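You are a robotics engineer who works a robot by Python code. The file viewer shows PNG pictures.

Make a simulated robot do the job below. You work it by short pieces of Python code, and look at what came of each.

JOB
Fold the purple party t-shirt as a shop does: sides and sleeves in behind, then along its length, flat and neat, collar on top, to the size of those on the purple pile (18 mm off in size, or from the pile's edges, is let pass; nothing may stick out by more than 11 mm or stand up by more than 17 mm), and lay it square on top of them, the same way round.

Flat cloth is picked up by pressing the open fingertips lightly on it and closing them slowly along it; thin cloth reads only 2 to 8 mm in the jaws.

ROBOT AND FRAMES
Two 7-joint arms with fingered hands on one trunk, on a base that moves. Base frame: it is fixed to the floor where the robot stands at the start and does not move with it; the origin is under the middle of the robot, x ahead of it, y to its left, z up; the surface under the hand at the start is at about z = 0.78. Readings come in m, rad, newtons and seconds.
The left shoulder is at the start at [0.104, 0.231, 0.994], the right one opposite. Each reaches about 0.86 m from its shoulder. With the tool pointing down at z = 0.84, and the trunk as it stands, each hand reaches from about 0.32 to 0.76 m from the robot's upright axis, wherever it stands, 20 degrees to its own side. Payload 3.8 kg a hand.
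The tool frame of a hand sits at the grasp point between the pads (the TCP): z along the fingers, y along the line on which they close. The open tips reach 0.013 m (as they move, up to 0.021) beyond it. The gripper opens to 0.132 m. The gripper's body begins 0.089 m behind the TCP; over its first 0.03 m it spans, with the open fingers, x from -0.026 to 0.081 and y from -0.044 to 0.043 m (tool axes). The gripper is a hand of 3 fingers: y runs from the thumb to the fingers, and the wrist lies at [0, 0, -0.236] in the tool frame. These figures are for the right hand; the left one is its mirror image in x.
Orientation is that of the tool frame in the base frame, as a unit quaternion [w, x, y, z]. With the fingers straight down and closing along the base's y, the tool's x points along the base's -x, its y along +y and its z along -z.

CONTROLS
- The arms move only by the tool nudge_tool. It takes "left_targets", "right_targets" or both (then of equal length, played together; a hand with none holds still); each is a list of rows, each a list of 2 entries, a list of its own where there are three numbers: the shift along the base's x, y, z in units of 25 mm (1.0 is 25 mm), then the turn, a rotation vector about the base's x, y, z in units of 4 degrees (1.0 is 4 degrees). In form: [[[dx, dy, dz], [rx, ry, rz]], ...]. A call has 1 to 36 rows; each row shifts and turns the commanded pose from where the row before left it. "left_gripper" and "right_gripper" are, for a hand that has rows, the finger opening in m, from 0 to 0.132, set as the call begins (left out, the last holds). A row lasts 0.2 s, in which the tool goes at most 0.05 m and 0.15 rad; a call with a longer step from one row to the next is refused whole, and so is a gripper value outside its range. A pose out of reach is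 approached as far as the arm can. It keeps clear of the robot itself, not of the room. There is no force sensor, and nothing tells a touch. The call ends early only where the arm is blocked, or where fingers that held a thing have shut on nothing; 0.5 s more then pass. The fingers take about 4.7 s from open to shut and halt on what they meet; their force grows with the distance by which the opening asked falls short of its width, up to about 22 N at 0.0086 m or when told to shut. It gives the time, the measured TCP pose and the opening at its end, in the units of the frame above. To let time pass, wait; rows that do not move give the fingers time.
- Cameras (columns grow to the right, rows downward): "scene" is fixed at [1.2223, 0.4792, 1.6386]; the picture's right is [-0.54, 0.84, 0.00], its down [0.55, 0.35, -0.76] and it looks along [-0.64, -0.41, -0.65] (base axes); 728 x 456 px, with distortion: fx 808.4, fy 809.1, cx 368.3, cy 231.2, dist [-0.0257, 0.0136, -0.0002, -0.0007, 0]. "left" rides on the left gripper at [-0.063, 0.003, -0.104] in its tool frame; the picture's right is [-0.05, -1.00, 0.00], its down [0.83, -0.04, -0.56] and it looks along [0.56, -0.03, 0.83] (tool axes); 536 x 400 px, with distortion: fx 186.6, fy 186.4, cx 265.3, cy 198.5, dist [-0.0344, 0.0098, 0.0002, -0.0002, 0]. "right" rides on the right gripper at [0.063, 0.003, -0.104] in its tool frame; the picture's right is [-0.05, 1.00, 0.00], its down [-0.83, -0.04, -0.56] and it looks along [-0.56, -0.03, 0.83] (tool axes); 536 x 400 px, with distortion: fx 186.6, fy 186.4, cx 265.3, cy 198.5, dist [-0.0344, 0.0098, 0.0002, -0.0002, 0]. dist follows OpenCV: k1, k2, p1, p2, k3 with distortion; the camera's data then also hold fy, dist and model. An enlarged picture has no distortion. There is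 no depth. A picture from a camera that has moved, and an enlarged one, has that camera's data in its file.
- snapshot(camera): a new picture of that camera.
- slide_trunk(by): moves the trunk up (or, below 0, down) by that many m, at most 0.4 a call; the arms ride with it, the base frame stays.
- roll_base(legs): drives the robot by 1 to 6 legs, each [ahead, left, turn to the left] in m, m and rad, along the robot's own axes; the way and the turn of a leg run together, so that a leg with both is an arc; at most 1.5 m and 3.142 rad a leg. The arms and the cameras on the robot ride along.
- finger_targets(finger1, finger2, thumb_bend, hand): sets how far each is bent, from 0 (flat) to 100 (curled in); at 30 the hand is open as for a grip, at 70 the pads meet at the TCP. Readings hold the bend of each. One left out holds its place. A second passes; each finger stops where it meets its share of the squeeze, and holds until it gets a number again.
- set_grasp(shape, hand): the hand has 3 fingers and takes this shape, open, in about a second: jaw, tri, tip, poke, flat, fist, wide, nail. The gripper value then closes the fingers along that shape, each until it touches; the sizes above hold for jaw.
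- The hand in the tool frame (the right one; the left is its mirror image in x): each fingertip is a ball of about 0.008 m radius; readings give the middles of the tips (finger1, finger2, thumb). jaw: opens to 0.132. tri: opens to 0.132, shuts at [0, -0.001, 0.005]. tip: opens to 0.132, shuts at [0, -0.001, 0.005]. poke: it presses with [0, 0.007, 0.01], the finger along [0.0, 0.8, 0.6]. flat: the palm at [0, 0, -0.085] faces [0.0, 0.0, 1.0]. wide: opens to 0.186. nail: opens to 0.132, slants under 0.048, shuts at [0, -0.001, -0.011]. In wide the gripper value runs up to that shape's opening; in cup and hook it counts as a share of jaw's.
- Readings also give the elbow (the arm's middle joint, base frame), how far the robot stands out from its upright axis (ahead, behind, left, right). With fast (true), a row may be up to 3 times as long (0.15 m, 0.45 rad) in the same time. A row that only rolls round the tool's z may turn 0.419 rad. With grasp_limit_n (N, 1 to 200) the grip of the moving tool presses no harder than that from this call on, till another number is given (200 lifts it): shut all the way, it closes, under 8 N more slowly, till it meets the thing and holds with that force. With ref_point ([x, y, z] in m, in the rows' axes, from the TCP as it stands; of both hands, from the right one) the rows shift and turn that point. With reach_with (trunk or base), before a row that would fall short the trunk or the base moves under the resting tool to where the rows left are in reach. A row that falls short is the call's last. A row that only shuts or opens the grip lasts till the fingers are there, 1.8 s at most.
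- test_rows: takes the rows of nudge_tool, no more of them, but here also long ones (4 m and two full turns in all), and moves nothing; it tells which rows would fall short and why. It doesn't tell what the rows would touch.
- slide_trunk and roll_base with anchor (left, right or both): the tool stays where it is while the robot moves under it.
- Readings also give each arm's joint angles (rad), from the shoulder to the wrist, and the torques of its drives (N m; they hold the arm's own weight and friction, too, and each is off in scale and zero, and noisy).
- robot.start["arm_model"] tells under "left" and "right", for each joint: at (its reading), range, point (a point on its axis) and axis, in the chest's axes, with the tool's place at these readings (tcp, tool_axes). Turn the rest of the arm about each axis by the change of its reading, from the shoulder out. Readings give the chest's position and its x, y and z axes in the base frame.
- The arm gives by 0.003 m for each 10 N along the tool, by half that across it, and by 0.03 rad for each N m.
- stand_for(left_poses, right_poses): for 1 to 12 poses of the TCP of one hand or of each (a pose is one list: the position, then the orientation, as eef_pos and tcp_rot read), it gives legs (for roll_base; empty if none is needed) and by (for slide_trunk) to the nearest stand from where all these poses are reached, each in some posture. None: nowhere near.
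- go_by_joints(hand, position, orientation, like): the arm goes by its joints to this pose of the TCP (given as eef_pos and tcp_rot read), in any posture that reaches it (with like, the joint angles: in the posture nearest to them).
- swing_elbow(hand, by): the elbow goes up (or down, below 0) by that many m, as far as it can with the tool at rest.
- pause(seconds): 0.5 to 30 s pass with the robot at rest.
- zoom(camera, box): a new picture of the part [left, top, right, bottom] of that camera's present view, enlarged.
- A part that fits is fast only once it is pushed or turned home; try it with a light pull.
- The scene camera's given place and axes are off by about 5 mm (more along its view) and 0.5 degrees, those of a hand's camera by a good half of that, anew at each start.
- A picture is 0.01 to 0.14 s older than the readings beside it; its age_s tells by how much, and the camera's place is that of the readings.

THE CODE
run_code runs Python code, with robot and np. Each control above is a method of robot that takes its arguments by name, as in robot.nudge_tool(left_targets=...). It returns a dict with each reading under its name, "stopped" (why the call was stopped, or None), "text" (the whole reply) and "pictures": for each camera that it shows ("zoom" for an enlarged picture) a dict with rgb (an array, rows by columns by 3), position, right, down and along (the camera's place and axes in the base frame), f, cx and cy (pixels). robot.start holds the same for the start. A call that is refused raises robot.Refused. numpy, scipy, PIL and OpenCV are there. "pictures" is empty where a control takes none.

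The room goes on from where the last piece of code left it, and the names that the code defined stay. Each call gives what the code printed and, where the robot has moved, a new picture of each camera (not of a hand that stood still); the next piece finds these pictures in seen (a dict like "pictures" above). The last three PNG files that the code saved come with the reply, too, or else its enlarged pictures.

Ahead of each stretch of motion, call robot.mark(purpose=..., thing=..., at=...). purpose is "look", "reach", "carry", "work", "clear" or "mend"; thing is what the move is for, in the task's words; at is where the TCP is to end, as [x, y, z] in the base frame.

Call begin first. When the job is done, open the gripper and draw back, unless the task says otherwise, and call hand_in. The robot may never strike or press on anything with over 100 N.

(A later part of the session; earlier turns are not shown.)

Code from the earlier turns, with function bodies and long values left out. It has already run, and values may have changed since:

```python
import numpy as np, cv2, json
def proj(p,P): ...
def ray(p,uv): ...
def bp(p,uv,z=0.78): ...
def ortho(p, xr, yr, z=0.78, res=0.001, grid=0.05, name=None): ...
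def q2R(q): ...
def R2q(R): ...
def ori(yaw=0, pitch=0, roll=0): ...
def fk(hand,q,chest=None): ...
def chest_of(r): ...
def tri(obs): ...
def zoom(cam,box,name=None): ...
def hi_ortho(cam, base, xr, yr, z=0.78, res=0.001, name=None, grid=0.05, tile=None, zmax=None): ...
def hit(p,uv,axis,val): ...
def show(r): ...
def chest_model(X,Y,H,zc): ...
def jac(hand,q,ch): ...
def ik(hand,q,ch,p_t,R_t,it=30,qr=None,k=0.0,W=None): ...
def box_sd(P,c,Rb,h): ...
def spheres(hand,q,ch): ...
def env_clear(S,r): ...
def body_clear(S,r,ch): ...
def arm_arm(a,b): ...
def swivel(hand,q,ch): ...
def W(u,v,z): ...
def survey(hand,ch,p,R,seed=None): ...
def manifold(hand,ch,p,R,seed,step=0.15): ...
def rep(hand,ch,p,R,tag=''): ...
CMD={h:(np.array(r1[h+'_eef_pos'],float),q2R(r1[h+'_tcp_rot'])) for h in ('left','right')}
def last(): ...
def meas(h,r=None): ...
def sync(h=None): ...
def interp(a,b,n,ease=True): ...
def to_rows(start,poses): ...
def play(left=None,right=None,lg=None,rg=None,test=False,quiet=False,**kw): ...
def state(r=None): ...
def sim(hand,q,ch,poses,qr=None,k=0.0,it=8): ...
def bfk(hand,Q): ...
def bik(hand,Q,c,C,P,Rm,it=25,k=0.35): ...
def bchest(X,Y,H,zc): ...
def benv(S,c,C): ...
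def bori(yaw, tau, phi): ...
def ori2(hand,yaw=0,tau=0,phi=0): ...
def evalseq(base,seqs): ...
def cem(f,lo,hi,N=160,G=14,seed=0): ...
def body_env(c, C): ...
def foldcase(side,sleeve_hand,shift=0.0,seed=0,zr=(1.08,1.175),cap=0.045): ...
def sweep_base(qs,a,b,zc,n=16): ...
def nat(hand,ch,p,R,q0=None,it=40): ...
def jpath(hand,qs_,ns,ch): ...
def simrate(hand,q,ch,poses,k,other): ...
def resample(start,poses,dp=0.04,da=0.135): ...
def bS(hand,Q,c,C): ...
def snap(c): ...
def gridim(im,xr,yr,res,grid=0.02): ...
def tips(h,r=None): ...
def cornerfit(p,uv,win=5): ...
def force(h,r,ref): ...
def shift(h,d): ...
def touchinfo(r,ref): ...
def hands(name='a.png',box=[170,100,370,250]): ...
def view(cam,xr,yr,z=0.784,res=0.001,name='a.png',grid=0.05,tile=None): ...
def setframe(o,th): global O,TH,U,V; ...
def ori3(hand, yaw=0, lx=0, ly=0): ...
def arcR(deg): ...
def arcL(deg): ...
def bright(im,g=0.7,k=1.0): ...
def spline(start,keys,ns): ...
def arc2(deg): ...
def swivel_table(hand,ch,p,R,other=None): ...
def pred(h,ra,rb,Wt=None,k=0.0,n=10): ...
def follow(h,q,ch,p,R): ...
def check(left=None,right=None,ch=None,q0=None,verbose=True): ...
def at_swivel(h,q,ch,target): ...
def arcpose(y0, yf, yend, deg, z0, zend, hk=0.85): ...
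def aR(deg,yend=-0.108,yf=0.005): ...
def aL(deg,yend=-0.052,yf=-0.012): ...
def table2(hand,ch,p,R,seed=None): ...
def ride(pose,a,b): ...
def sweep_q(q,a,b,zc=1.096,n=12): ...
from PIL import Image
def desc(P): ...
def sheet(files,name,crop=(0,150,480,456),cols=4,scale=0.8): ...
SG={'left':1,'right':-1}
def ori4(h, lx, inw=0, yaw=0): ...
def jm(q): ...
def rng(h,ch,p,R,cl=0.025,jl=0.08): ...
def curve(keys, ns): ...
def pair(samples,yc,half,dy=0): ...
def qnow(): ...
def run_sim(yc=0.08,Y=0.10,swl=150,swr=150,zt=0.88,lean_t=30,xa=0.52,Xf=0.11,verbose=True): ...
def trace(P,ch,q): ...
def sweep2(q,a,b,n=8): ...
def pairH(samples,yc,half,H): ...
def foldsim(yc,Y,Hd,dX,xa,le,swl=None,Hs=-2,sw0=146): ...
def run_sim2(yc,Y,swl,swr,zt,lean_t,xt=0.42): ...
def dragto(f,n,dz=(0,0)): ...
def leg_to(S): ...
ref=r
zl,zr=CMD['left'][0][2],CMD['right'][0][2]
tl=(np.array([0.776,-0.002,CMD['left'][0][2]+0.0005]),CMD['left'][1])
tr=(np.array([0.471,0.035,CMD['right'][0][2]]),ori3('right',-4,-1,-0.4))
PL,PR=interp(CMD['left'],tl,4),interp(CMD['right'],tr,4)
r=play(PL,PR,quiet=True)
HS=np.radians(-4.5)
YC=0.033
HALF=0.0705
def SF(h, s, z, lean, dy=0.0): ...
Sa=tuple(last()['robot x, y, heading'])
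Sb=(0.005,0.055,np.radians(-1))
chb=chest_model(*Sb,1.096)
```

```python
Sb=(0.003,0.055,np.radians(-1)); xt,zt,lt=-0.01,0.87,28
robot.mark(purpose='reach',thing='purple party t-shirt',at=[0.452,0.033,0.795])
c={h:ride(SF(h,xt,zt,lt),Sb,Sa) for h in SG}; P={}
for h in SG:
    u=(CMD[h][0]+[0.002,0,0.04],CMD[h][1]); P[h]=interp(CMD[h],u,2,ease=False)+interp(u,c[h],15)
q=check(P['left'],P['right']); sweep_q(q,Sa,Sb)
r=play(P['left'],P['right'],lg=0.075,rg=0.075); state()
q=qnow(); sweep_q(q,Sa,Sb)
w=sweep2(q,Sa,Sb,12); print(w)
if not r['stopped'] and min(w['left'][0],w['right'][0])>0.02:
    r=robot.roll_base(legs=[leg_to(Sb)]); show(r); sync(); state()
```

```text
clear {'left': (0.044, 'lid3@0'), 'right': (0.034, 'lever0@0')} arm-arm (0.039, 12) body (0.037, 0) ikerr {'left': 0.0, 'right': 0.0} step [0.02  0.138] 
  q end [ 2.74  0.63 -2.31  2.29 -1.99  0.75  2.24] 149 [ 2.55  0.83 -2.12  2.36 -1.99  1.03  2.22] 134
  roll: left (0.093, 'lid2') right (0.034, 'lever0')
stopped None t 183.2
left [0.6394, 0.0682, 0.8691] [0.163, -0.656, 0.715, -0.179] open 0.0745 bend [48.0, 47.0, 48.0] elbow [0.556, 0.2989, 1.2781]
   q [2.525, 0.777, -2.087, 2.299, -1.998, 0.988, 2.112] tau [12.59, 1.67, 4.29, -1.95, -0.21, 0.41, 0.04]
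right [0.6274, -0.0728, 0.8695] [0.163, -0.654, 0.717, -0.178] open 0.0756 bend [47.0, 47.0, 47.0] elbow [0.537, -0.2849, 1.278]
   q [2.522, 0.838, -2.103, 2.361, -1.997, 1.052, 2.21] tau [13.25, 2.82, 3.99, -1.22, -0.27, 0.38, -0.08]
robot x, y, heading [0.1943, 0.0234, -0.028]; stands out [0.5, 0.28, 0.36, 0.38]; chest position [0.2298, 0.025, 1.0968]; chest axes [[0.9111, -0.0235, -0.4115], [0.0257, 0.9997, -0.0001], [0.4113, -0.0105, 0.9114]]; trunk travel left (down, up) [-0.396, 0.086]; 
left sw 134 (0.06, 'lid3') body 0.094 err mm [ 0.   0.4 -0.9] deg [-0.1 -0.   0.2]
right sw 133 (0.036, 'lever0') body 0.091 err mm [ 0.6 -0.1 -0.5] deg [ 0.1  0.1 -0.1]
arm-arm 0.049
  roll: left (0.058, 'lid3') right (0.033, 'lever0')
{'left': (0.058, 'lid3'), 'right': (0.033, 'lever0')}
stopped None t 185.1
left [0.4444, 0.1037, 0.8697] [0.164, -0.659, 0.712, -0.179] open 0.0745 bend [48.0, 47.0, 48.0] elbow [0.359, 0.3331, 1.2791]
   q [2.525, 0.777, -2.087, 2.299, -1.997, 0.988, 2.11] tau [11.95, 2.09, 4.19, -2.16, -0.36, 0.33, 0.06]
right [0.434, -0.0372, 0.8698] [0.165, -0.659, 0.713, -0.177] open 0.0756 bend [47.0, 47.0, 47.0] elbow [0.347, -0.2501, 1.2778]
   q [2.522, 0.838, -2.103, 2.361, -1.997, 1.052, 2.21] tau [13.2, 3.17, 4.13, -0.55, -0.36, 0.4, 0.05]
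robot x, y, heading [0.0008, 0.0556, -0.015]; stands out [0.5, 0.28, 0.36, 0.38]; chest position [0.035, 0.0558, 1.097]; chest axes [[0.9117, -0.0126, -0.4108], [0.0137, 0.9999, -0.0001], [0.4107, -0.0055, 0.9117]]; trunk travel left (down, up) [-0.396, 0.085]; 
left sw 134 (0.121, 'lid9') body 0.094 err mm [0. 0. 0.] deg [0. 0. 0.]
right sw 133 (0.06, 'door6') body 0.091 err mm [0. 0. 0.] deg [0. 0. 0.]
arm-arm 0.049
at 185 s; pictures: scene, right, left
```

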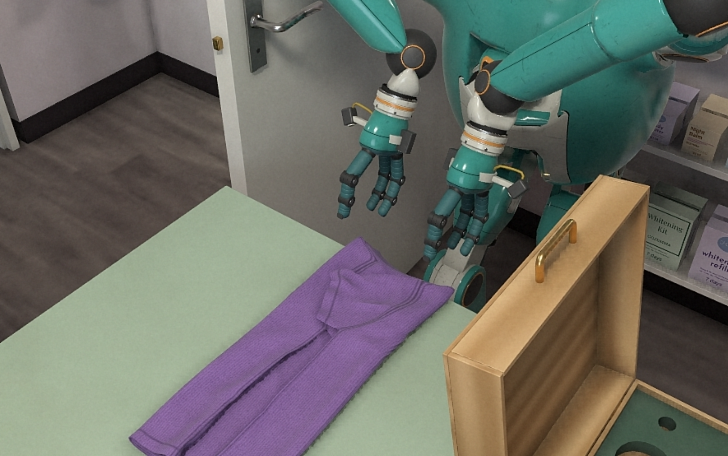

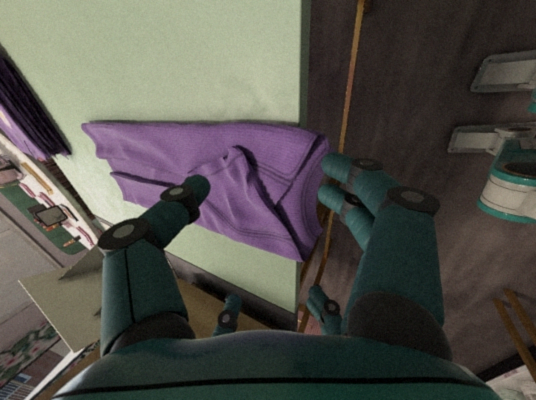

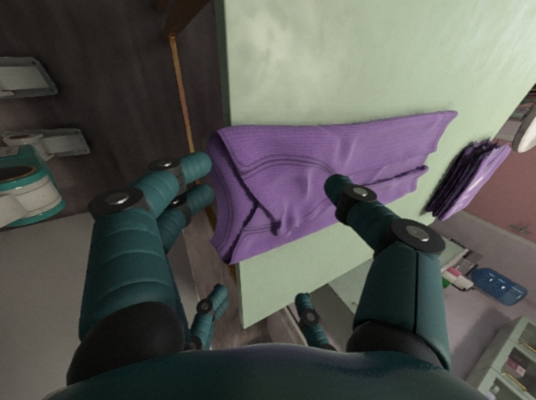

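```python
ZL_=zoom('left',[170,105,370,285]); ZR_=zoom('right',[190,105,390,285]); ZS_=zoom('scene',[300,215,480,345])
def gi(p,g=0.7,step=50):
    im=bright(p['rgb'],g).copy()
    for x in range(0,im.shape[1],step): cv2.line(im,(x,0),(x,6),(255,255,0),1); cv2.putText(im,str(x),(x+1,16),0,0.35,(255,255,0),1)
    for y in range(0,im.shape[0],step): cv2.line(im,(0,y),(6,y),(255,255,0),1); cv2.putText(im,str(y),(8,y+4),0,0.35,(255,255,0),1)
    return im
Image.fromarray(gi(ZL_)).resize((ZL_['rgb'].shape[1]*2,ZL_['rgb'].shape[0]*2),Image.LANCZOS).save('a.png')
Image.fromarray(gi(ZR_)).resize((ZR_['rgb'].shape[1]*2,ZR_['rgb'].shape[0]*2),Image.LANCZOS).save('b.png')
Image.fromarray(gi(ZS_)).save('c.png'); print(ZL_['rgb'].shape,ZR_['rgb'].shape,ZS_['rgb'].shape)
```

```text
(396, 536, 3) (396, 536, 3) (453, 728, 3)
at 185 s; pictures: a.png, b.png, c.png
```

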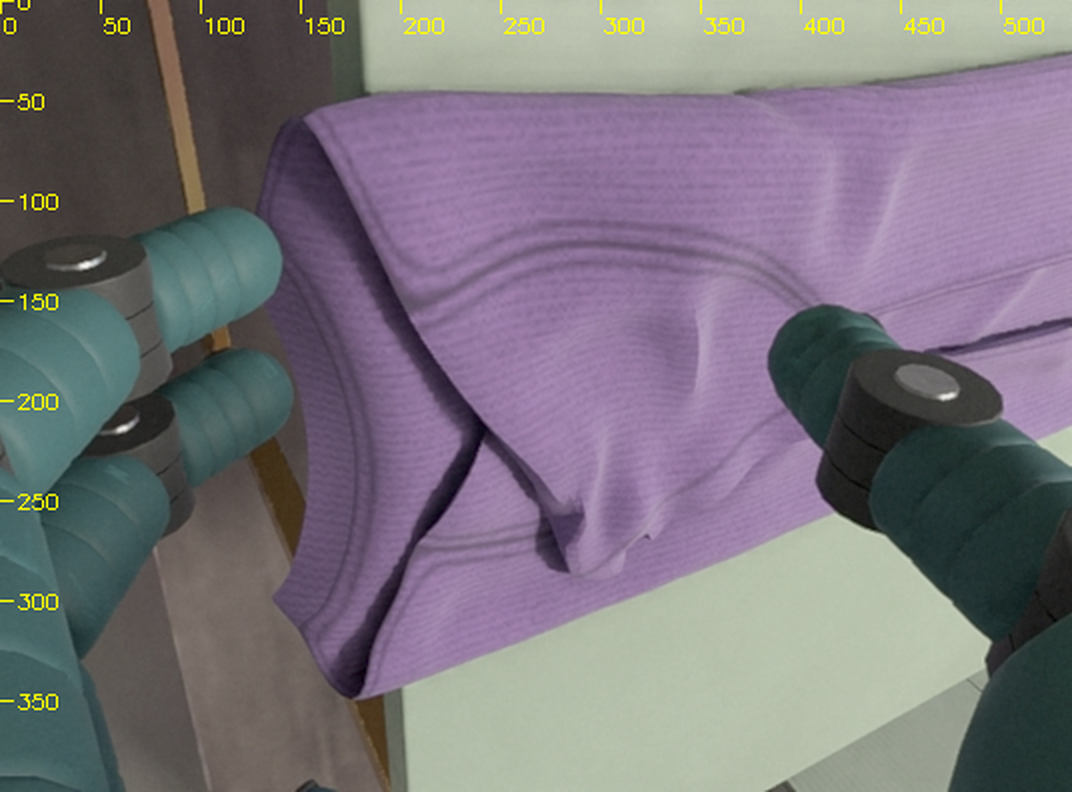

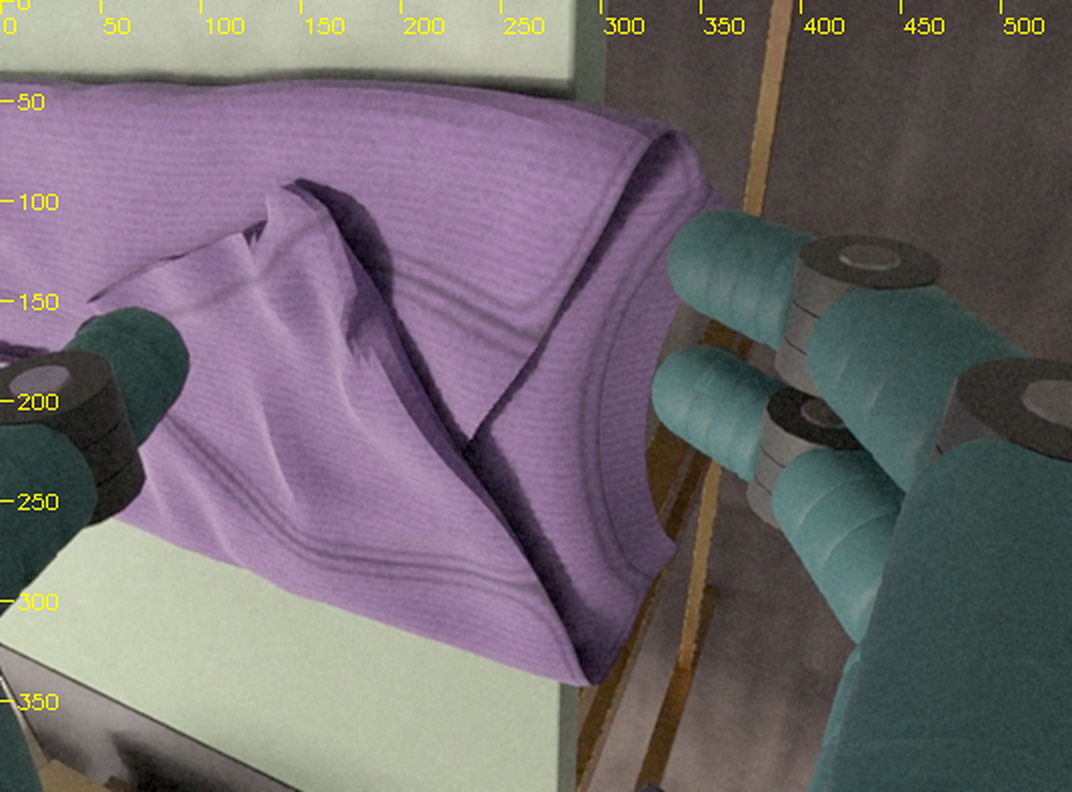

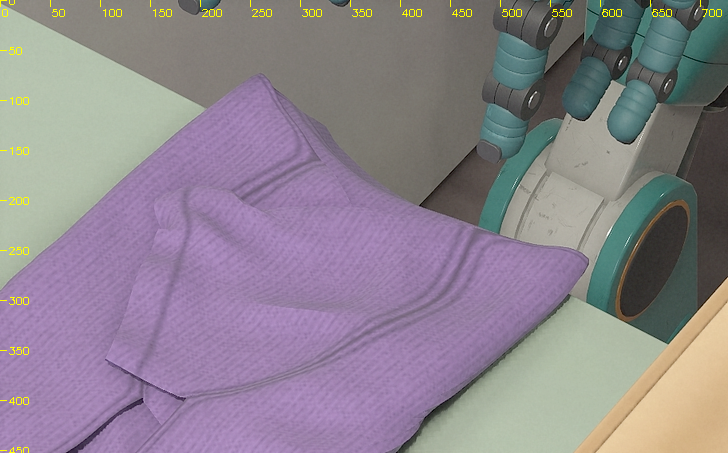

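```python
F={'Lcorner':((152,58),(293,342),(588,260)),'Rcorner':((177,349),(333,64),(262,73)),'Lshoulderpt':((208,158),(270,290),(474,230)),'Rshoulderpt':((210,270),(264,177),(320,160)),
   'Ltip':((125,125),(338,272),None),'Rtip':((137,299),(362,102),None),'cuff low':(None,(44,150),(105,359)),'cuff top':((283,285),(141,93),None)}
for k_,(ul,ur,us) in F.items():
    o=[]
    if ul and ur: o.append(('LR',tri([(ZL_,ul),(ZR_,ur)])))
    if ul and us: o.append(('LS',tri([(ZL_,ul),(ZS_,us)])))
    if ur and us: o.append(('RS',tri([(ZR_,ur),(ZS_,us)])))
    print(k_,[(n_,x[0].round(4),x[1][0]) for n_,x in o])
print('edge left cam',bp(ZL_,[(181,5),(183,44),(201,346),(204,393)],0.7805).round(4))
print('edge right cam',bp(ZR_,[(286,5),(286,38),(280,342),(279,393)],0.7835).round(4))
print('edge scene',bp(ZS_,[(5,6),(205,108),(572,294),(668,344)],0.781).round(4))
print('edge lower, left cam at x=edge');
for h,Z_,us in (('left',ZL_,[(165,5),(192,346)]),('right',ZR_,[(302,5),(289,380)])):
    for z_ in (0.765,0.755,0.745): print(h,z_,bp(Z_,us,z_).round(4).tolist())
for h in SG: print(h,tips(h).round(4))
print('thumb L in scene',proj(ZS_,tips('left')).round(0))
```

```text
Lcorner [('LR', array([0.4379, 0.1243, 0.7926]), 0.0004), ('LS', array([0.4384, 0.124 , 0.7883]), 0.0008), ('RS', array([0.4395, 0.1262, 0.7905]), 0.0009)]
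Rcorner [('LR', array([ 0.4196, -0.0539,  0.7964]), 0.0023), ('LS', array([ 0.4217, -0.0521,  0.798 ]), 0.0003), ('RS', array([ 0.418 , -0.0538,  0.7942]), 0.0005)]
Lshoulderpt [('LR', array([0.4522, 0.0773, 0.7986]), 0.0025), ('LS', array([0.4555, 0.0771, 0.7963]), 0.0016), ('RS', array([0.4525, 0.0789, 0.7944]), 0.002)]
Rshoulderpt [('LR', array([0.4502, 0.0017, 0.7956]), 0.0001), ('LS', array([ 0.4513, -0.002 ,  0.7922]), 0.0001), ('RS', array([0.4517, 0.0006, 0.7945]), 0.0021)]
Ltip [('LR', array([0.4224, 0.0854, 0.76  ]), 0.0037)]
Rtip [('LR', array([ 0.4094, -0.0291,  0.7673]), 0.0009)]
cuff low [('RS', array([ 0.6061, -0.0031,  0.8026]), 0.003)]
cuff top [('LR', array([ 0.5074, -0.0407,  0.7976]), 0.0063)]
edge left cam [[ 0.4562  0.1403  0.7805]
 [ 0.455   0.1249  0.7805]
 [ 0.4415 -0.085   0.7805]
 [ 0.4377 -0.1458  0.7805]]
edge right cam [[ 0.4405 -0.0747  0.7835]
 [ 0.4409 -0.0618  0.7835]
 [ 0.4512  0.1408  0.7835]
 [ 0.4544  0.2029  0.7835]]
edge scene [[ 0.4316 -0.1916  0.781 ]
 [ 0.4401 -0.0711  0.781 ]
 [ 0.4534  0.1258  0.781 ]
 [ 0.4573  0.1733  0.781 ]]
edge lower, left cam at x=edge
left 0.765 [[0.4539, 0.1384, 0.765], [0.4383, -0.1023, 0.765]]
left 0.755 [[0.4568, 0.1368, 0.755], [0.4404, -0.1163, 0.755]]
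left 0.745 [[0.4597, 0.1351, 0.745], [0.4425, -0.1303, 0.745]]
right 0.765 [[0.4396, -0.0721, 0.765], [0.4527, 0.2099, 0.765]]
right 0.755 [[0.4427, -0.0709, 0.755], [0.4566, 0.2255, 0.755]]
right 0.745 [[0.4459, -0.0697, 0.745], [0.4604, 0.241, 0.745]]
left [[0.4089 0.1184 0.8437]
 [0.4059 0.0946 0.8444]
 [0.4865 0.1009 0.8879]]
right [[ 0.3952 -0.0461  0.8443]
 [ 0.3979 -0.0222  0.8439]
 [ 0.4767 -0.0409  0.8879]]
thumb L in scene [[617. 119.]
 [571.  93.]
 [494. 130.]]
at 185 s; pictures: none, as the robot has not moved
```

```python
GY={'left':0.100,'right':-0.035}; EX={'left':0.4516,'right':0.4422}
UX=np.array([np.cos(HS),np.sin(HS),0])
def RS_(h,lean): return ori4(h,lean,0,np.degrees(HS))
def byfing(h,e,z,lean,w):
    R=RS_(h,lean); tip=np.array([EX[h],GY[h],z])+UX*e
    return (tip-R.apply([0,w/2+0.008,0.005]),R)
K=curve([(-0.047,0.844,28,0.075),(-0.060,0.785,42,0.09),(-0.050,0.745,47,0.09),(-0.016,0.746,48,0.09),(-0.0125,0.775,48,0.09),(-0.0125,0.798,48,0.09),(0.006,0.799,48,0.09)],[4,3,3,3,2,3])
P={h:[byfing(h,*s) for s in K] for h in SG}
q=check(P['left'],P['right'])
t=play(P['left'],P['right'],test=True)
for i in (3,6,9,12,14,17): print(i,P['left'][i][0].round(3),P['right'][i][0].round(3))
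```

```text
clear {'left': (0.051, 'table16@9'), 'right': (0.052, 'table16@9')} arm-arm (0.043, 0) body (0.032, 4) ikerr {'left': 0.0, 'right': 0.0} step [0.015 0.067] 
  q end [ 2.39  0.6  -2.2   2.28 -2.51  1.26  2.49] 137 [ 2.4   0.63 -2.23  2.34 -2.47  1.33  2.58] 138
every row is in reach
left fingertips at the last pose, as now bent (base frame): [[0.465, 0.111, 0.804], [0.462, 0.087, 0.805], [0.523, 0.095, 0.873]]
right fingertips at the last pose, as now bent (base frame): [[0.453, -0.048, 0.805], [0.455, -0.024, 0.805], [0.514, -0.04, 0.873]]
3 [0.428 0.102 0.824] [ 0.418 -0.033  0.824]
6 [0.434 0.101 0.787] [ 0.425 -0.034  0.787]
9 [0.467 0.099 0.789] [ 0.458 -0.036  0.789]
12 [0.471 0.098 0.818] [ 0.461 -0.037  0.818]
14 [0.471 0.098 0.841] [ 0.461 -0.037  0.841]
17 [0.489 0.097 0.842] [ 0.48  -0.038  0.842]
at 185 s; pictures: scene
```

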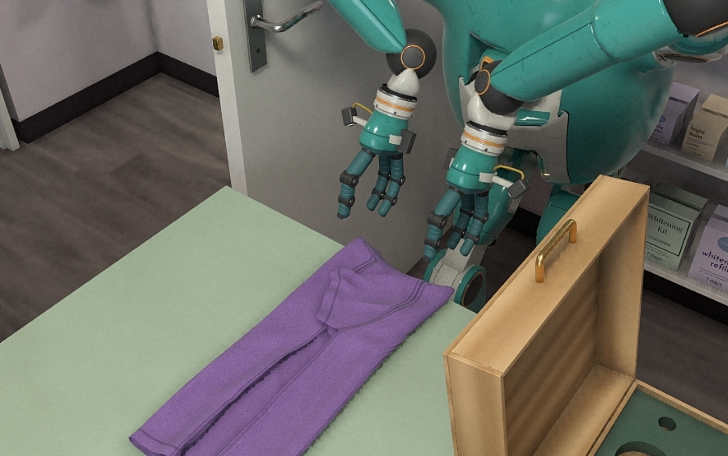

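```python
r=play(P['left'][:10],P['right'][:10],lg=0.09,rg=0.09,quiet=True); ref=r; touchinfo(r,ref)
for h in SG: print(h,tips(h).round(4))
def both(name='a.png',bl=[130,70,400,272],br=[130,70,400,272]):
    a_=zoom('left',bl); b_=zoom('right',br); Image.fromarray(bright(np.hstack([a_['rgb'],b_['rgb']]),0.7)).save(name); return a_,b_
_=both()
```

```text
left z 0.7877 err [ 0.2  0.1 -1. ] F [-0. -0. -0.] tips z [6.1 5.5 3.8] open 0.0884
   right z 0.7881 err [-0.1  0.2 -0.6] F [-0. -0. -0.] tips z [5.4 5.5 3.7] open 0.0888
left [[0.438  0.113  0.7447]
 [0.435  0.0883 0.7444]
 [0.5061 0.096  0.825 ]]
right [[ 0.4255 -0.045   0.745 ]
 [ 0.4273 -0.0218  0.745 ]
 [ 0.4967 -0.0384  0.8258]]
at 188 s; pictures: scene, right, left, a.png
```

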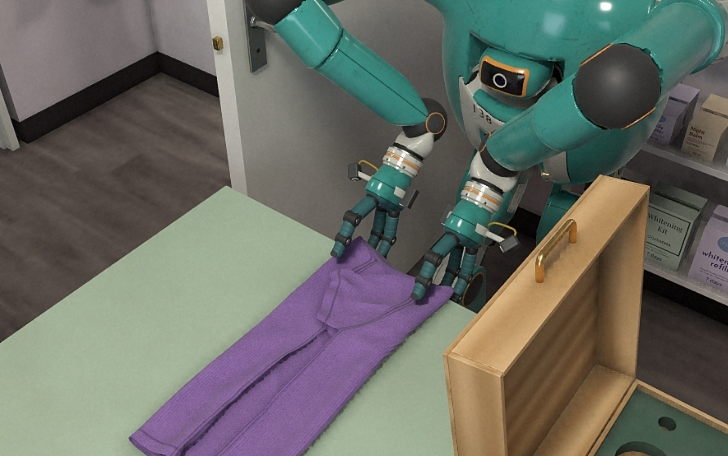

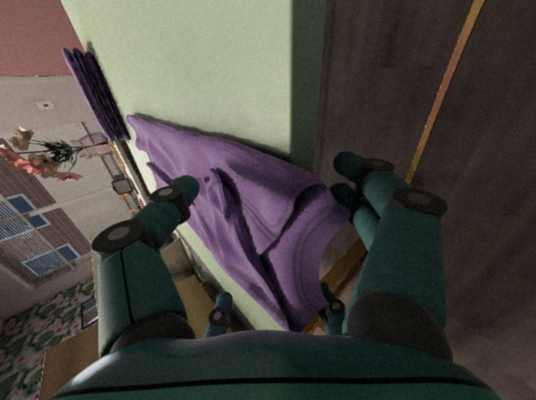

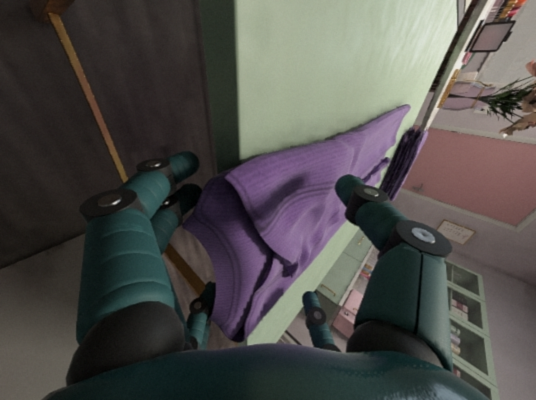

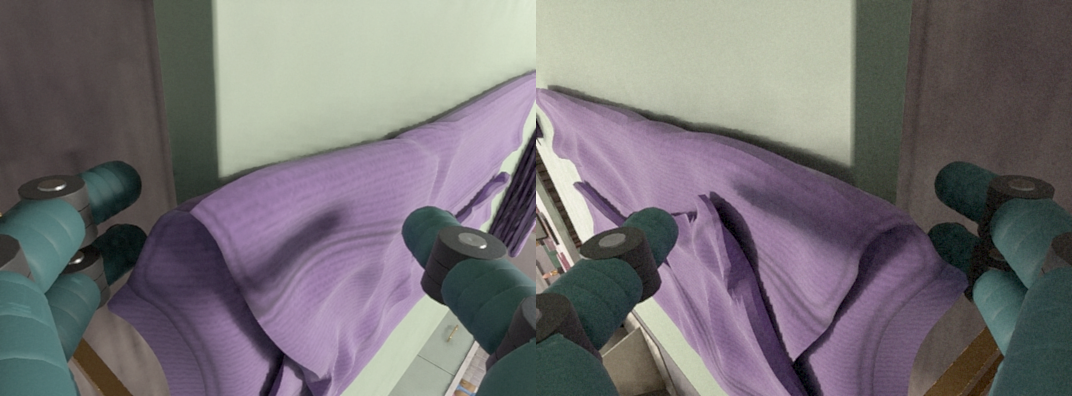

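```python
a_,b_=_
print(bp(a_,[(218,178),(218,20)],0.782).round(4),bp(b_,[(858-536,190),(855-536,20)],0.782).round(4))
GY={'left':0.0985,'right':-0.0335}
P2={h:[byfing(h,*s) for s in K[10:]] for h in SG}
r=play(P2['left'],P2['right'],quiet=True); touchinfo(r,ref)
for h in SG: print(h,tips(h).round(4))
_=both()
zoom('scene',[300,215,480,345],'b.png');
```

```text
[[0.4523 0.1235 0.782 ]
 [0.4563 0.1608 0.782 ]] [[ 0.4388 -0.0538  0.782 ]
 [ 0.4381 -0.0953  0.782 ]]
   left z 0.8414 err [ 0.6  0.5 -0.3] F [-2.2  0.7  2. ] tips z [6.1 5.5 3.8] open 0.0884
   right z 0.8414 err [ 0.2  0.9 -0.3] F [-1.5  0.2  0.9] tips z [5.4 5.5 3.7] open 0.0888
left [[0.4602 0.1102 0.7985]
 [0.4572 0.0855 0.7981]
 [0.5285 0.093  0.8786]]
right [[ 0.4477 -0.0446  0.7983]
 [ 0.4495 -0.0214  0.7983]
 [ 0.5189 -0.038   0.8791]]
at 190 s; pictures: scene, right, left, a.png, b.png
```

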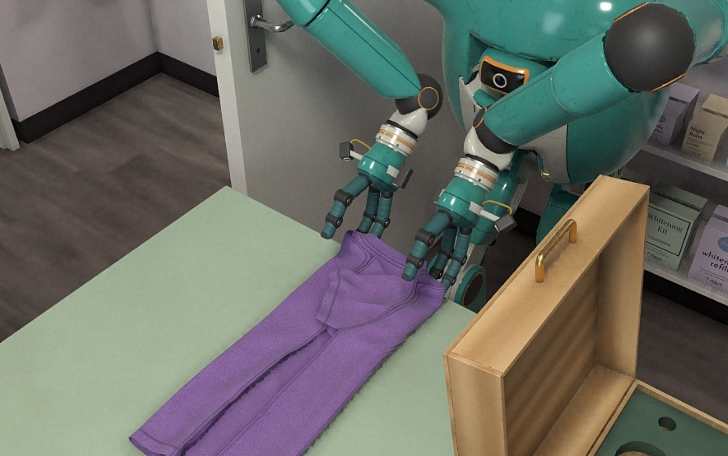

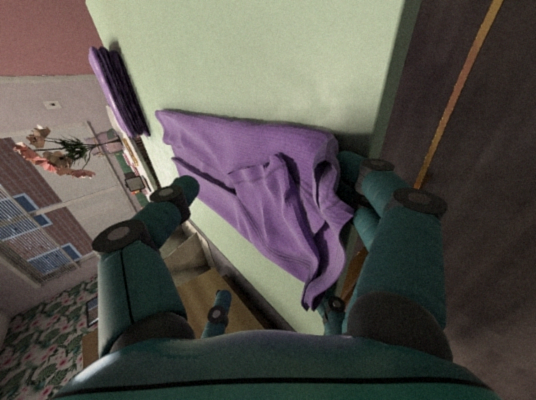

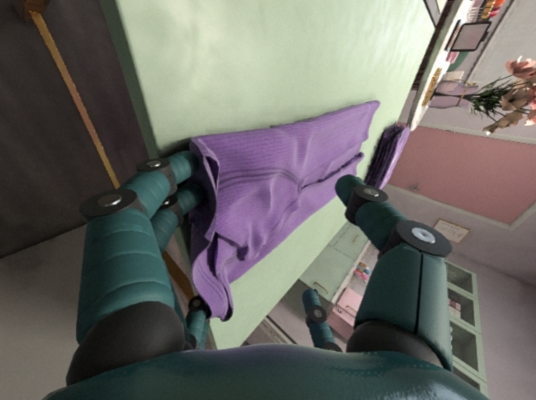

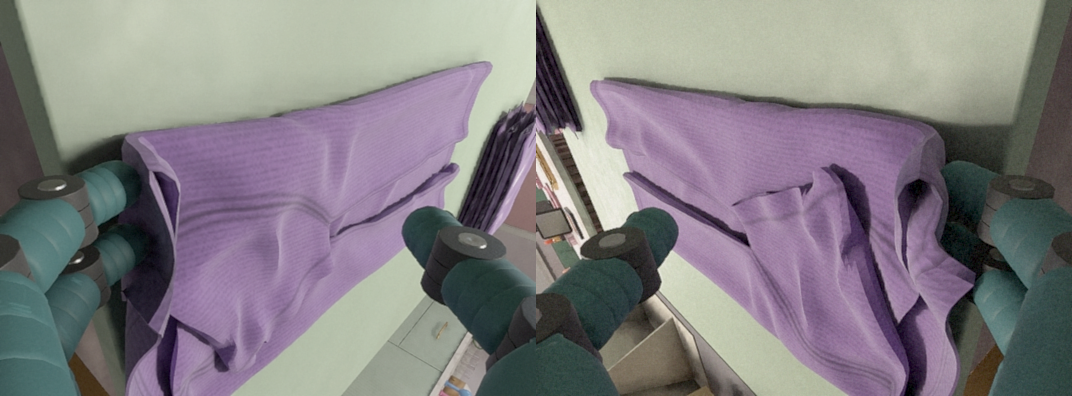

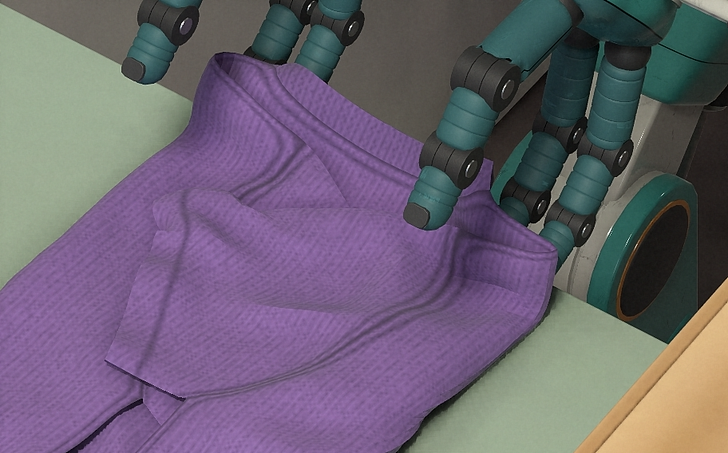

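```python
ZL_=zoom('left',[160,120,310,330]); ZR_=zoom('right',[250,110,400,320]); ZS_=zoom('scene',[325,210,465,320])
for Z_,n_ in ((ZL_,'a.png'),(ZR_,'b.png')): Image.fromarray(gi(Z_)).resize((Z_['rgb'].shape[1]*2,Z_['rgb'].shape[0]*2),Image.LANCZOS).save(n_)
Image.fromarray(gi(ZS_)).save('c.png')
```

```text
at 190 s; pictures: a.png, b.png, c.png
```

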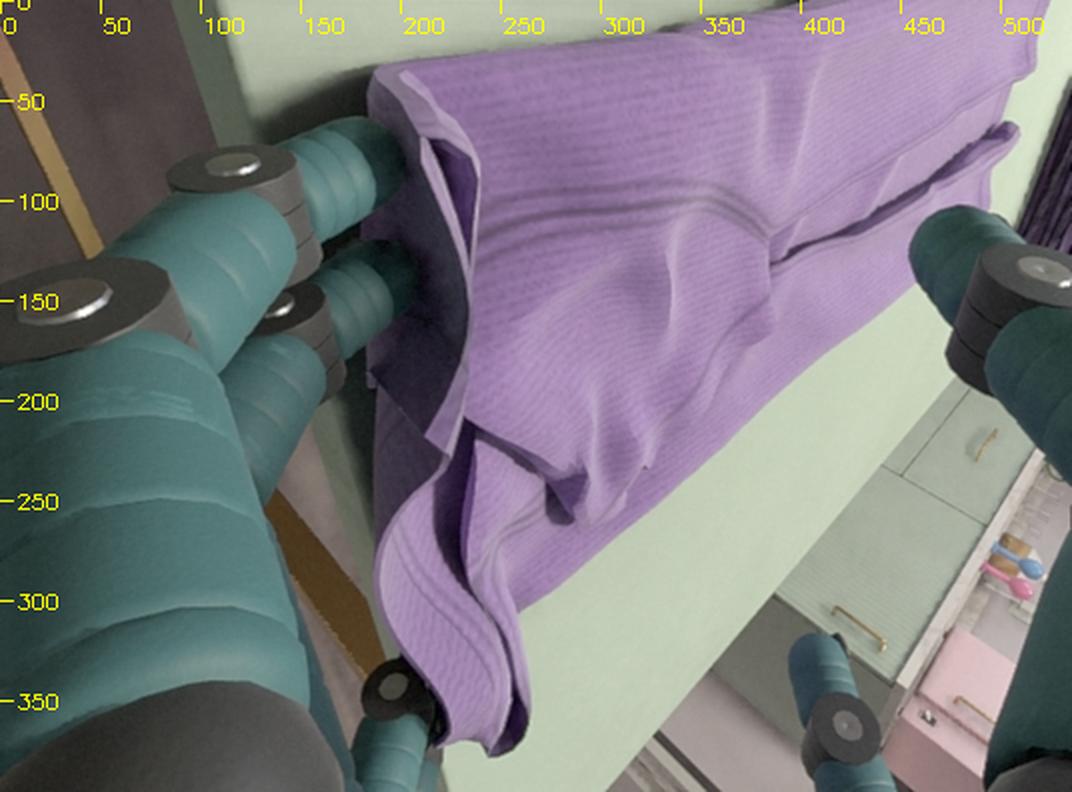

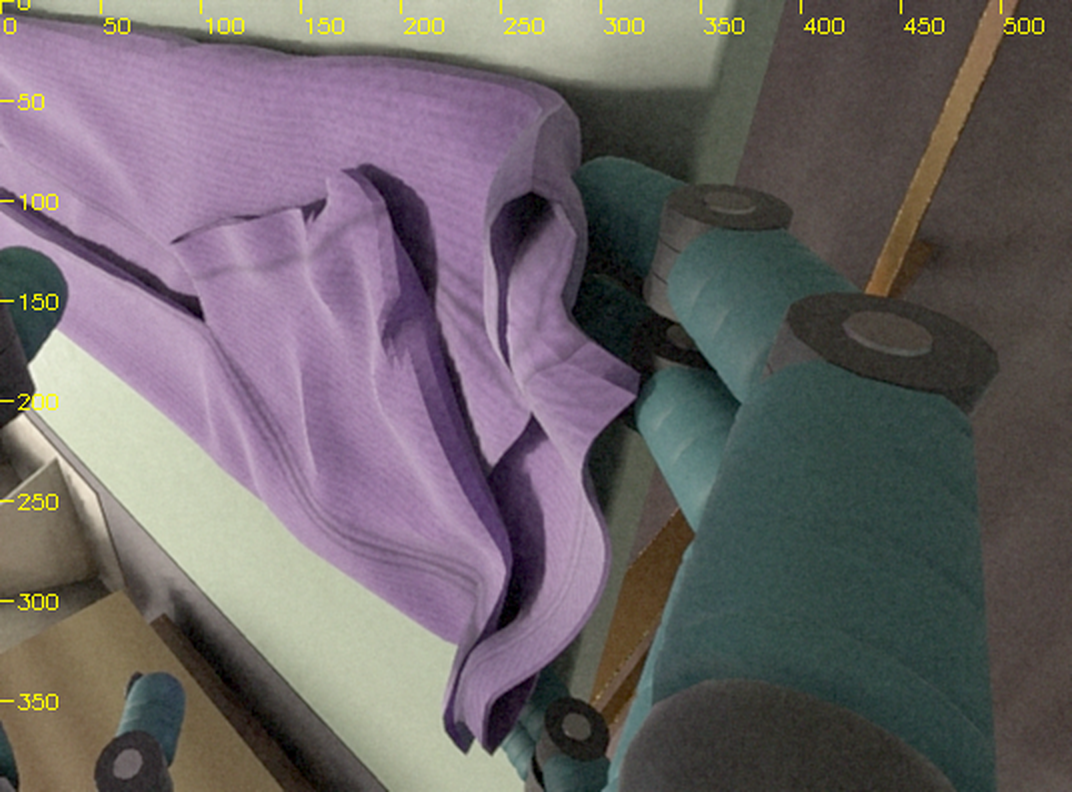

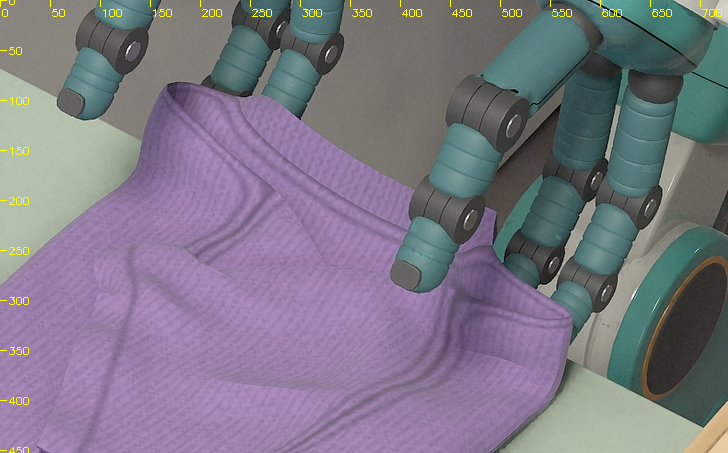

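```python
F={'Lcorner':((213,68),(233,376),(572,318)),'Rcorner':((247,378),(268,95),(166,86)),'Lshoulderpt':(None,(250,283),(455,290)),'Rshoulderpt':((234,290),(265,205),(275,190)),
   'Ltip':((215,220),(246,376),(495,212)),'Rtip':((220,372),(319,192),(262,96))}
for k_,(ul,ur,us) in F.items():
    o=[]
    if ul and ur: o.append(('LR',tri([(ZL_,ul),(ZR_,ur)])))
    if ul and us: o.append(('LS',tri([(ZL_,ul),(ZS_,us)])))
    if ur and us: o.append(('RS',tri([(ZR_,ur),(ZS_,us)])))
    print(k_,[(n_,x[0].round(4).tolist(),x[1][0]) for n_,x in o])
```

```text
Lcorner [('LR', [0.4634, 0.1209, 0.8183], 0.0012), ('LS', [0.4658, 0.1214, 0.8158], 0.0018), ('RS', [0.4645, 0.1236, 0.8156], 0.0015)]
Rcorner [('LR', [0.4446, -0.0571, 0.8256], 0.0018), ('LS', [0.4445, -0.0625, 0.8214], 0.0013), ('RS', [0.4482, -0.0578, 0.8247], 0.0017)]
Lshoulderpt [('RS', [0.4651, 0.0701, 0.7963], 0.0059)]
Rshoulderpt [('LR', [0.4562, -0.0027, 0.8078], 0.0004), ('LS', [0.4575, -0.0056, 0.8058], 0.0004), ('RS', [0.4573, -0.0036, 0.8067], 0.0018)]
Ltip [('LR', [0.4457, 0.0786, 0.8322], 0.001), ('LS', [0.4472, 0.0797, 0.8314], 0.0018), ('RS', [0.4463, 0.081, 0.83], 0.001)]
Rtip [('LR', [0.4309, -0.0291, 0.8227], 0.0013), ('LS', [0.4323, -0.0275, 0.8233], 0.0006), ('RS', [0.4305, -0.0283, 0.8208], 0.0003)]
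at 190 s; pictures: none, as the robot has not moved
```

```python
n=12; ws=np.maximum(0.026,0.089-0.0054*np.arange(1,n+1))
ls=np.interp(ws,[0.026,0.045,0.089],[14,23,48]); zs=np.interp(ls,[14,48],[0.801,0.799])
P={h:[byfing(h,0.006,z_,l_,w_) for w_,l_,z_ in zip(ws,ls,zs)] for h in SG}
q=check(P['left'],P['right'])
r=play(P['left'],P['right'],lg=0.026,rg=0.026,quiet=True); touchinfo(r,ref); state()
for h in SG: print(h,tips(h).round(4))
_=both(bl=[170,90,370,240],br=[170,90,370,240]); zoom('scene',[310,215,470,335],'b.png');
```

```text
clear {'left': (0.069, 'lid9@11'), 'right': (0.051, 'door6@11')} arm-arm (0.04, 0) body (0.085, 0) ikerr {'left': 0.0, 'right': 0.0} step [0.003 0.054] 
  q end [ 2.37  0.72 -2.1   1.97 -1.66  0.83  1.67] 133 [ 2.33  0.84 -2.07  2.06 -1.74  0.91  1.79] 129
   left z 0.8101 err [ 0.4  0.2 -0.8] F [-1.2  3.3  0.5] tips z [5.2 4.4 4.2] open 0.0267
   right z 0.811 err [-0.3  0.5  0.1] F [-0.5 -2.5  0.9] tips z [5.1 5.4 4.4] open 0.0267
left sw 133 (0.069, 'lid9') body 0.147 err mm [ 0.4  0.2 -0.8] deg [-0.1 -0.1 -0. ]
right sw 128 (0.049, 'door6') body 0.164 err mm [-0.3  0.5  0.1] deg [ 0.1 -0.2 -0.1]
arm-arm 0.04
left [[0.4592 0.1101 0.8   ]
 [0.4567 0.0866 0.8006]
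 [0.4998 0.0953 0.8115]]
right [[ 0.4472 -0.045   0.801 ]
 [ 0.4496 -0.0214  0.8008]
 [ 0.4893 -0.0366  0.8121]]
at 193 s; pictures: scene, right, left, a.png, b.png
```

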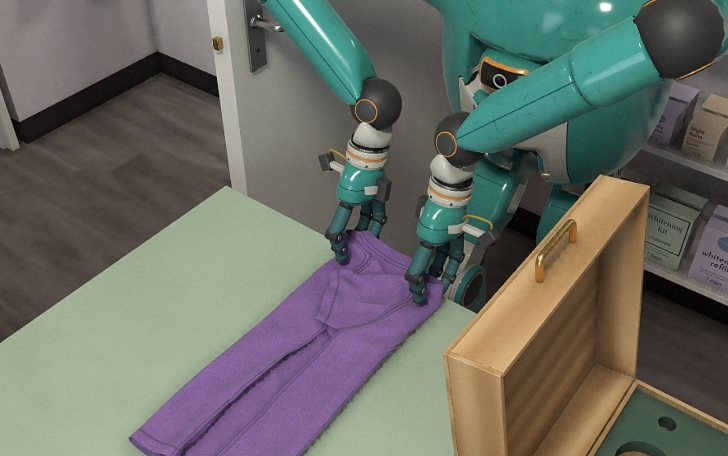

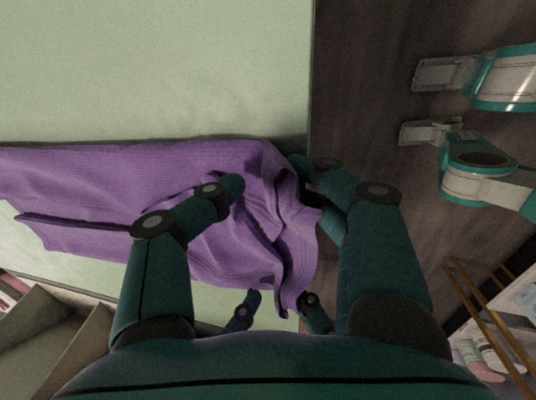

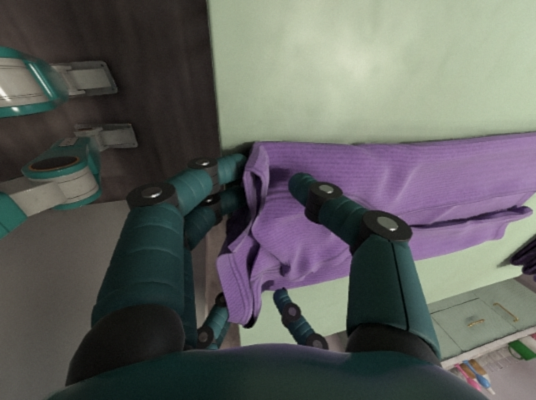

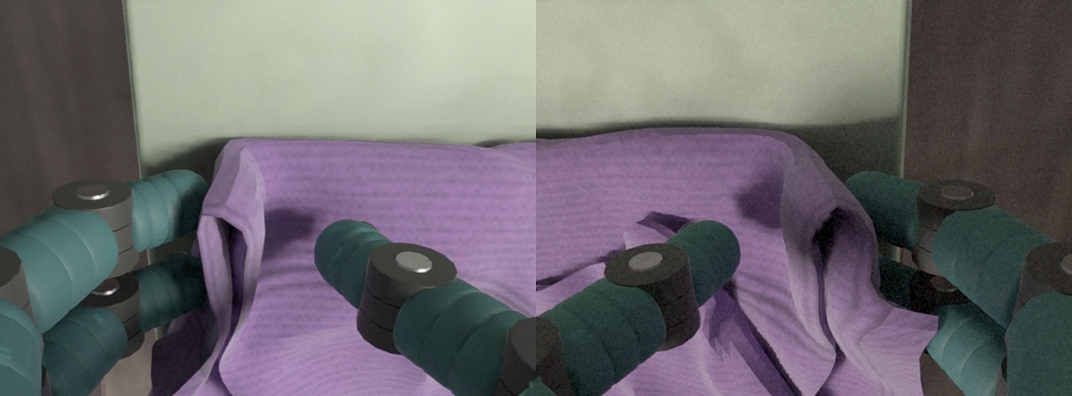

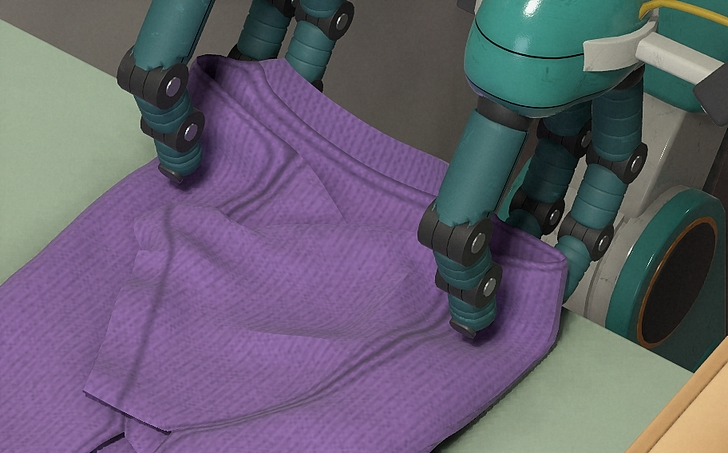

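```python
seq=[(0.007,0.800,8,0.021),(0.008,0.7995,3,0.016),(0.009,0.7995,2,0.011),(0.010,0.800,2,0.006),(0.011,0.801,2,0.002),(0.012,0.802,2,0.0),(0.012,0.802,2,0.0),(0.012,0.802,2,0.0)]
P={h:[byfing(h,*s) for s in seq] for h in SG}
r=play(P['left'],P['right'],lg=0.0,rg=0.0,quiet=True,grasp_limit_n=12); touchinfo(r,ref)
for h in SG: print(h,r[h+'_fingertips'],r[h+'_bend'])
_=both(bl=[190,110,350,230],br=[190,110,350,230]); zoom('scene',[310,215,470,335],'b.png');
```

```text
left z 0.8065 err [-0.1  0.8 -0.8] F [-1.2  3.1 -2.1] tips z [6.7 5.9 5.4] open 0.0
   right z 0.8068 err [ 0.5  0.7 -0.5] F [ 0.4 -2.6 -2.3] tips z [5.8 6.1 4.9] open 0.0
left [[-0.0117, 0.0051, 0.0067], [0.0122, 0.0056, 0.0059], [0.0005, -0.0094, 0.0054]] [70.0, 71.0, 70.0]
right [[0.0124, 0.0038, 0.0058], [-0.0121, 0.0065, 0.0061], [0.0, -0.01, 0.0049]] [71.0, 71.0, 70.0]
at 195 s; pictures: scene, right, left, a.png, b.png
```

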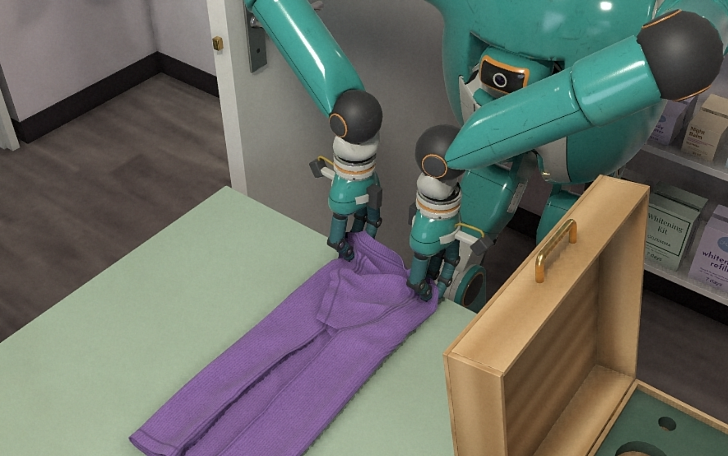

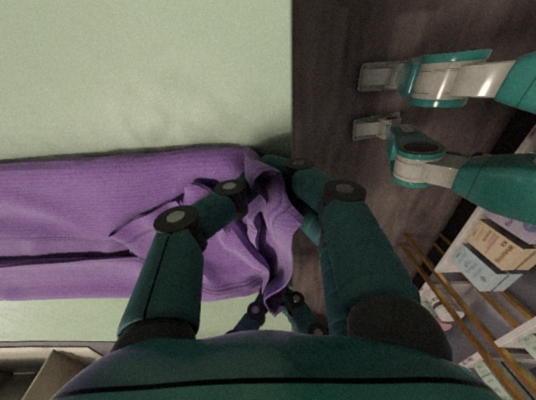

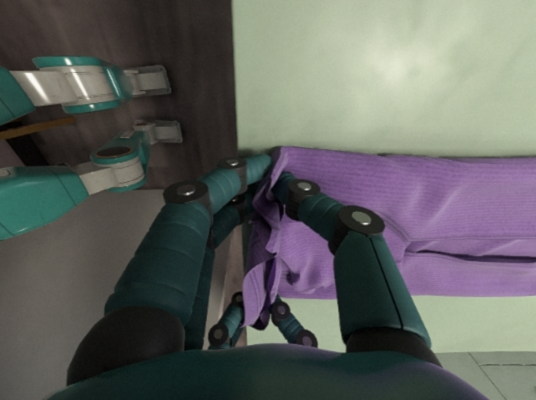

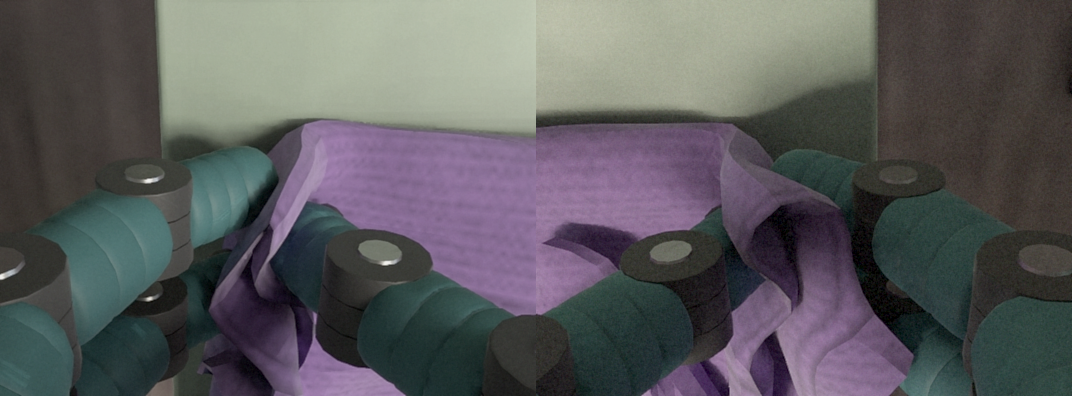

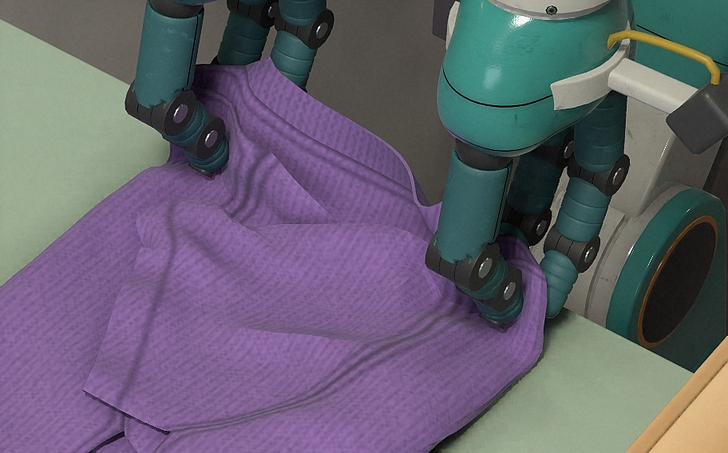

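```python
G0={h:CMD[h] for h in SG}; print(G0['left'][0],G0['right'][0])
def FP(h,s,z,lean,dy=0.0,spread=0.0):
    # s: along the strip from the grip place
    n_=np.array([-UX[1],UX[0],0]); p_=G0[h][0]+UX*s+n_*(dy+SG[h]*spread); return (np.array([p_[0],p_[1],z]),RS_(h,lean))
Sb=tuple(last()['robot x, y, heading'])
for sa,za,la in [(0.0,1.03,12),(0.02,1.04,10),(0.03,1.04,0),(0.02,1.04,25)]:
    K=curve([(0,0.807,2,0),(0.0,0.86,12,0.003),(sa*0.5,0.96,(12+la)/2,0.003),(sa,za,la,0.003)],[3,4,4])
    P={h:[FP(h,s[0],s[1],s[2],0,s[3]) for s in K] for h in SG}
    print(sa,za,la); q=check(P['left'],P['right'])
    Sc=(Sb[0]+0.12,Sb[1]-0.012,Sb[2]); sweep_q(q,Sb,Sc)
```

```text
[0.47135953 0.09694489 0.80727615] [ 0.46195953 -0.03505511  0.80727615]
0.0 1.03 12
clear {'left': (0.064, 'lid9@0'), 'right': (0.006, 'door6@10')} arm-arm (0.043, 0) body (0.151, 0) ikerr {'left': 0.0, 'right': 0.0} step [0.027 0.066] 
  q end [ 2.7   0.94 -1.89  1.88 -1.11  1.2   1.25] 127 [ 2.68  1.05 -1.87  1.96 -1.16  1.26  1.37] 123
  roll: left (0.12, 'lid17') right (0.002, 'door6')
0.02 1.04 10
clear {'left': (0.064, 'lid9@0'), 'right': (0.011, 'door6@10')} arm-arm (0.043, 0) body (0.151, 0) ikerr {'left': 0.0, 'right': 0.0} step [0.027 0.065] 
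  q end [ 2.67  0.91 -1.88  1.76 -1.06  1.26  1.15] 126 [ 2.66  1.03 -1.86  1.85 -1.11  1.31  1.28] 122
  roll: left (0.123, 'lid17') right (0.008, 'door6')
0.03 1.04 0
clear {'left': (0.065, 'lid9@0'), 'right': (0.017, 'door6@6')} arm-arm (0.043, 0) body (0.151, 0) ikerr {'left': 0.0, 'right': 0.0} step [0.027 0.063] 
  q end [ 2.59  0.84 -1.85  1.53 -0.92  1.41  0.99] 124 [ 2.58  0.97 -1.83  1.64 -0.96  1.43  1.11] 121
  roll: left (0.112, 'lid4') right (0.023, 'door6')
0.02 1.04 25
clear {'left': (0.063, 'lid9@0'), 'right': (0.005, 'door6@10')} arm-arm (0.043, 0) body (0.151, 0) ikerr {'left': 0.0, 'right': 0.0} step [0.027 0.06 ] 
  q end [ 2.78  0.95 -1.95  2.   -1.34  1.09  1.42] 131 [ 2.75  1.06 -1.91  2.08 -1.38  1.19  1.54] 126
  roll: left (0.12, 'lid17') right (0.0, 'door6')
at 195 s; pictures: none, as the robot has not moved
```

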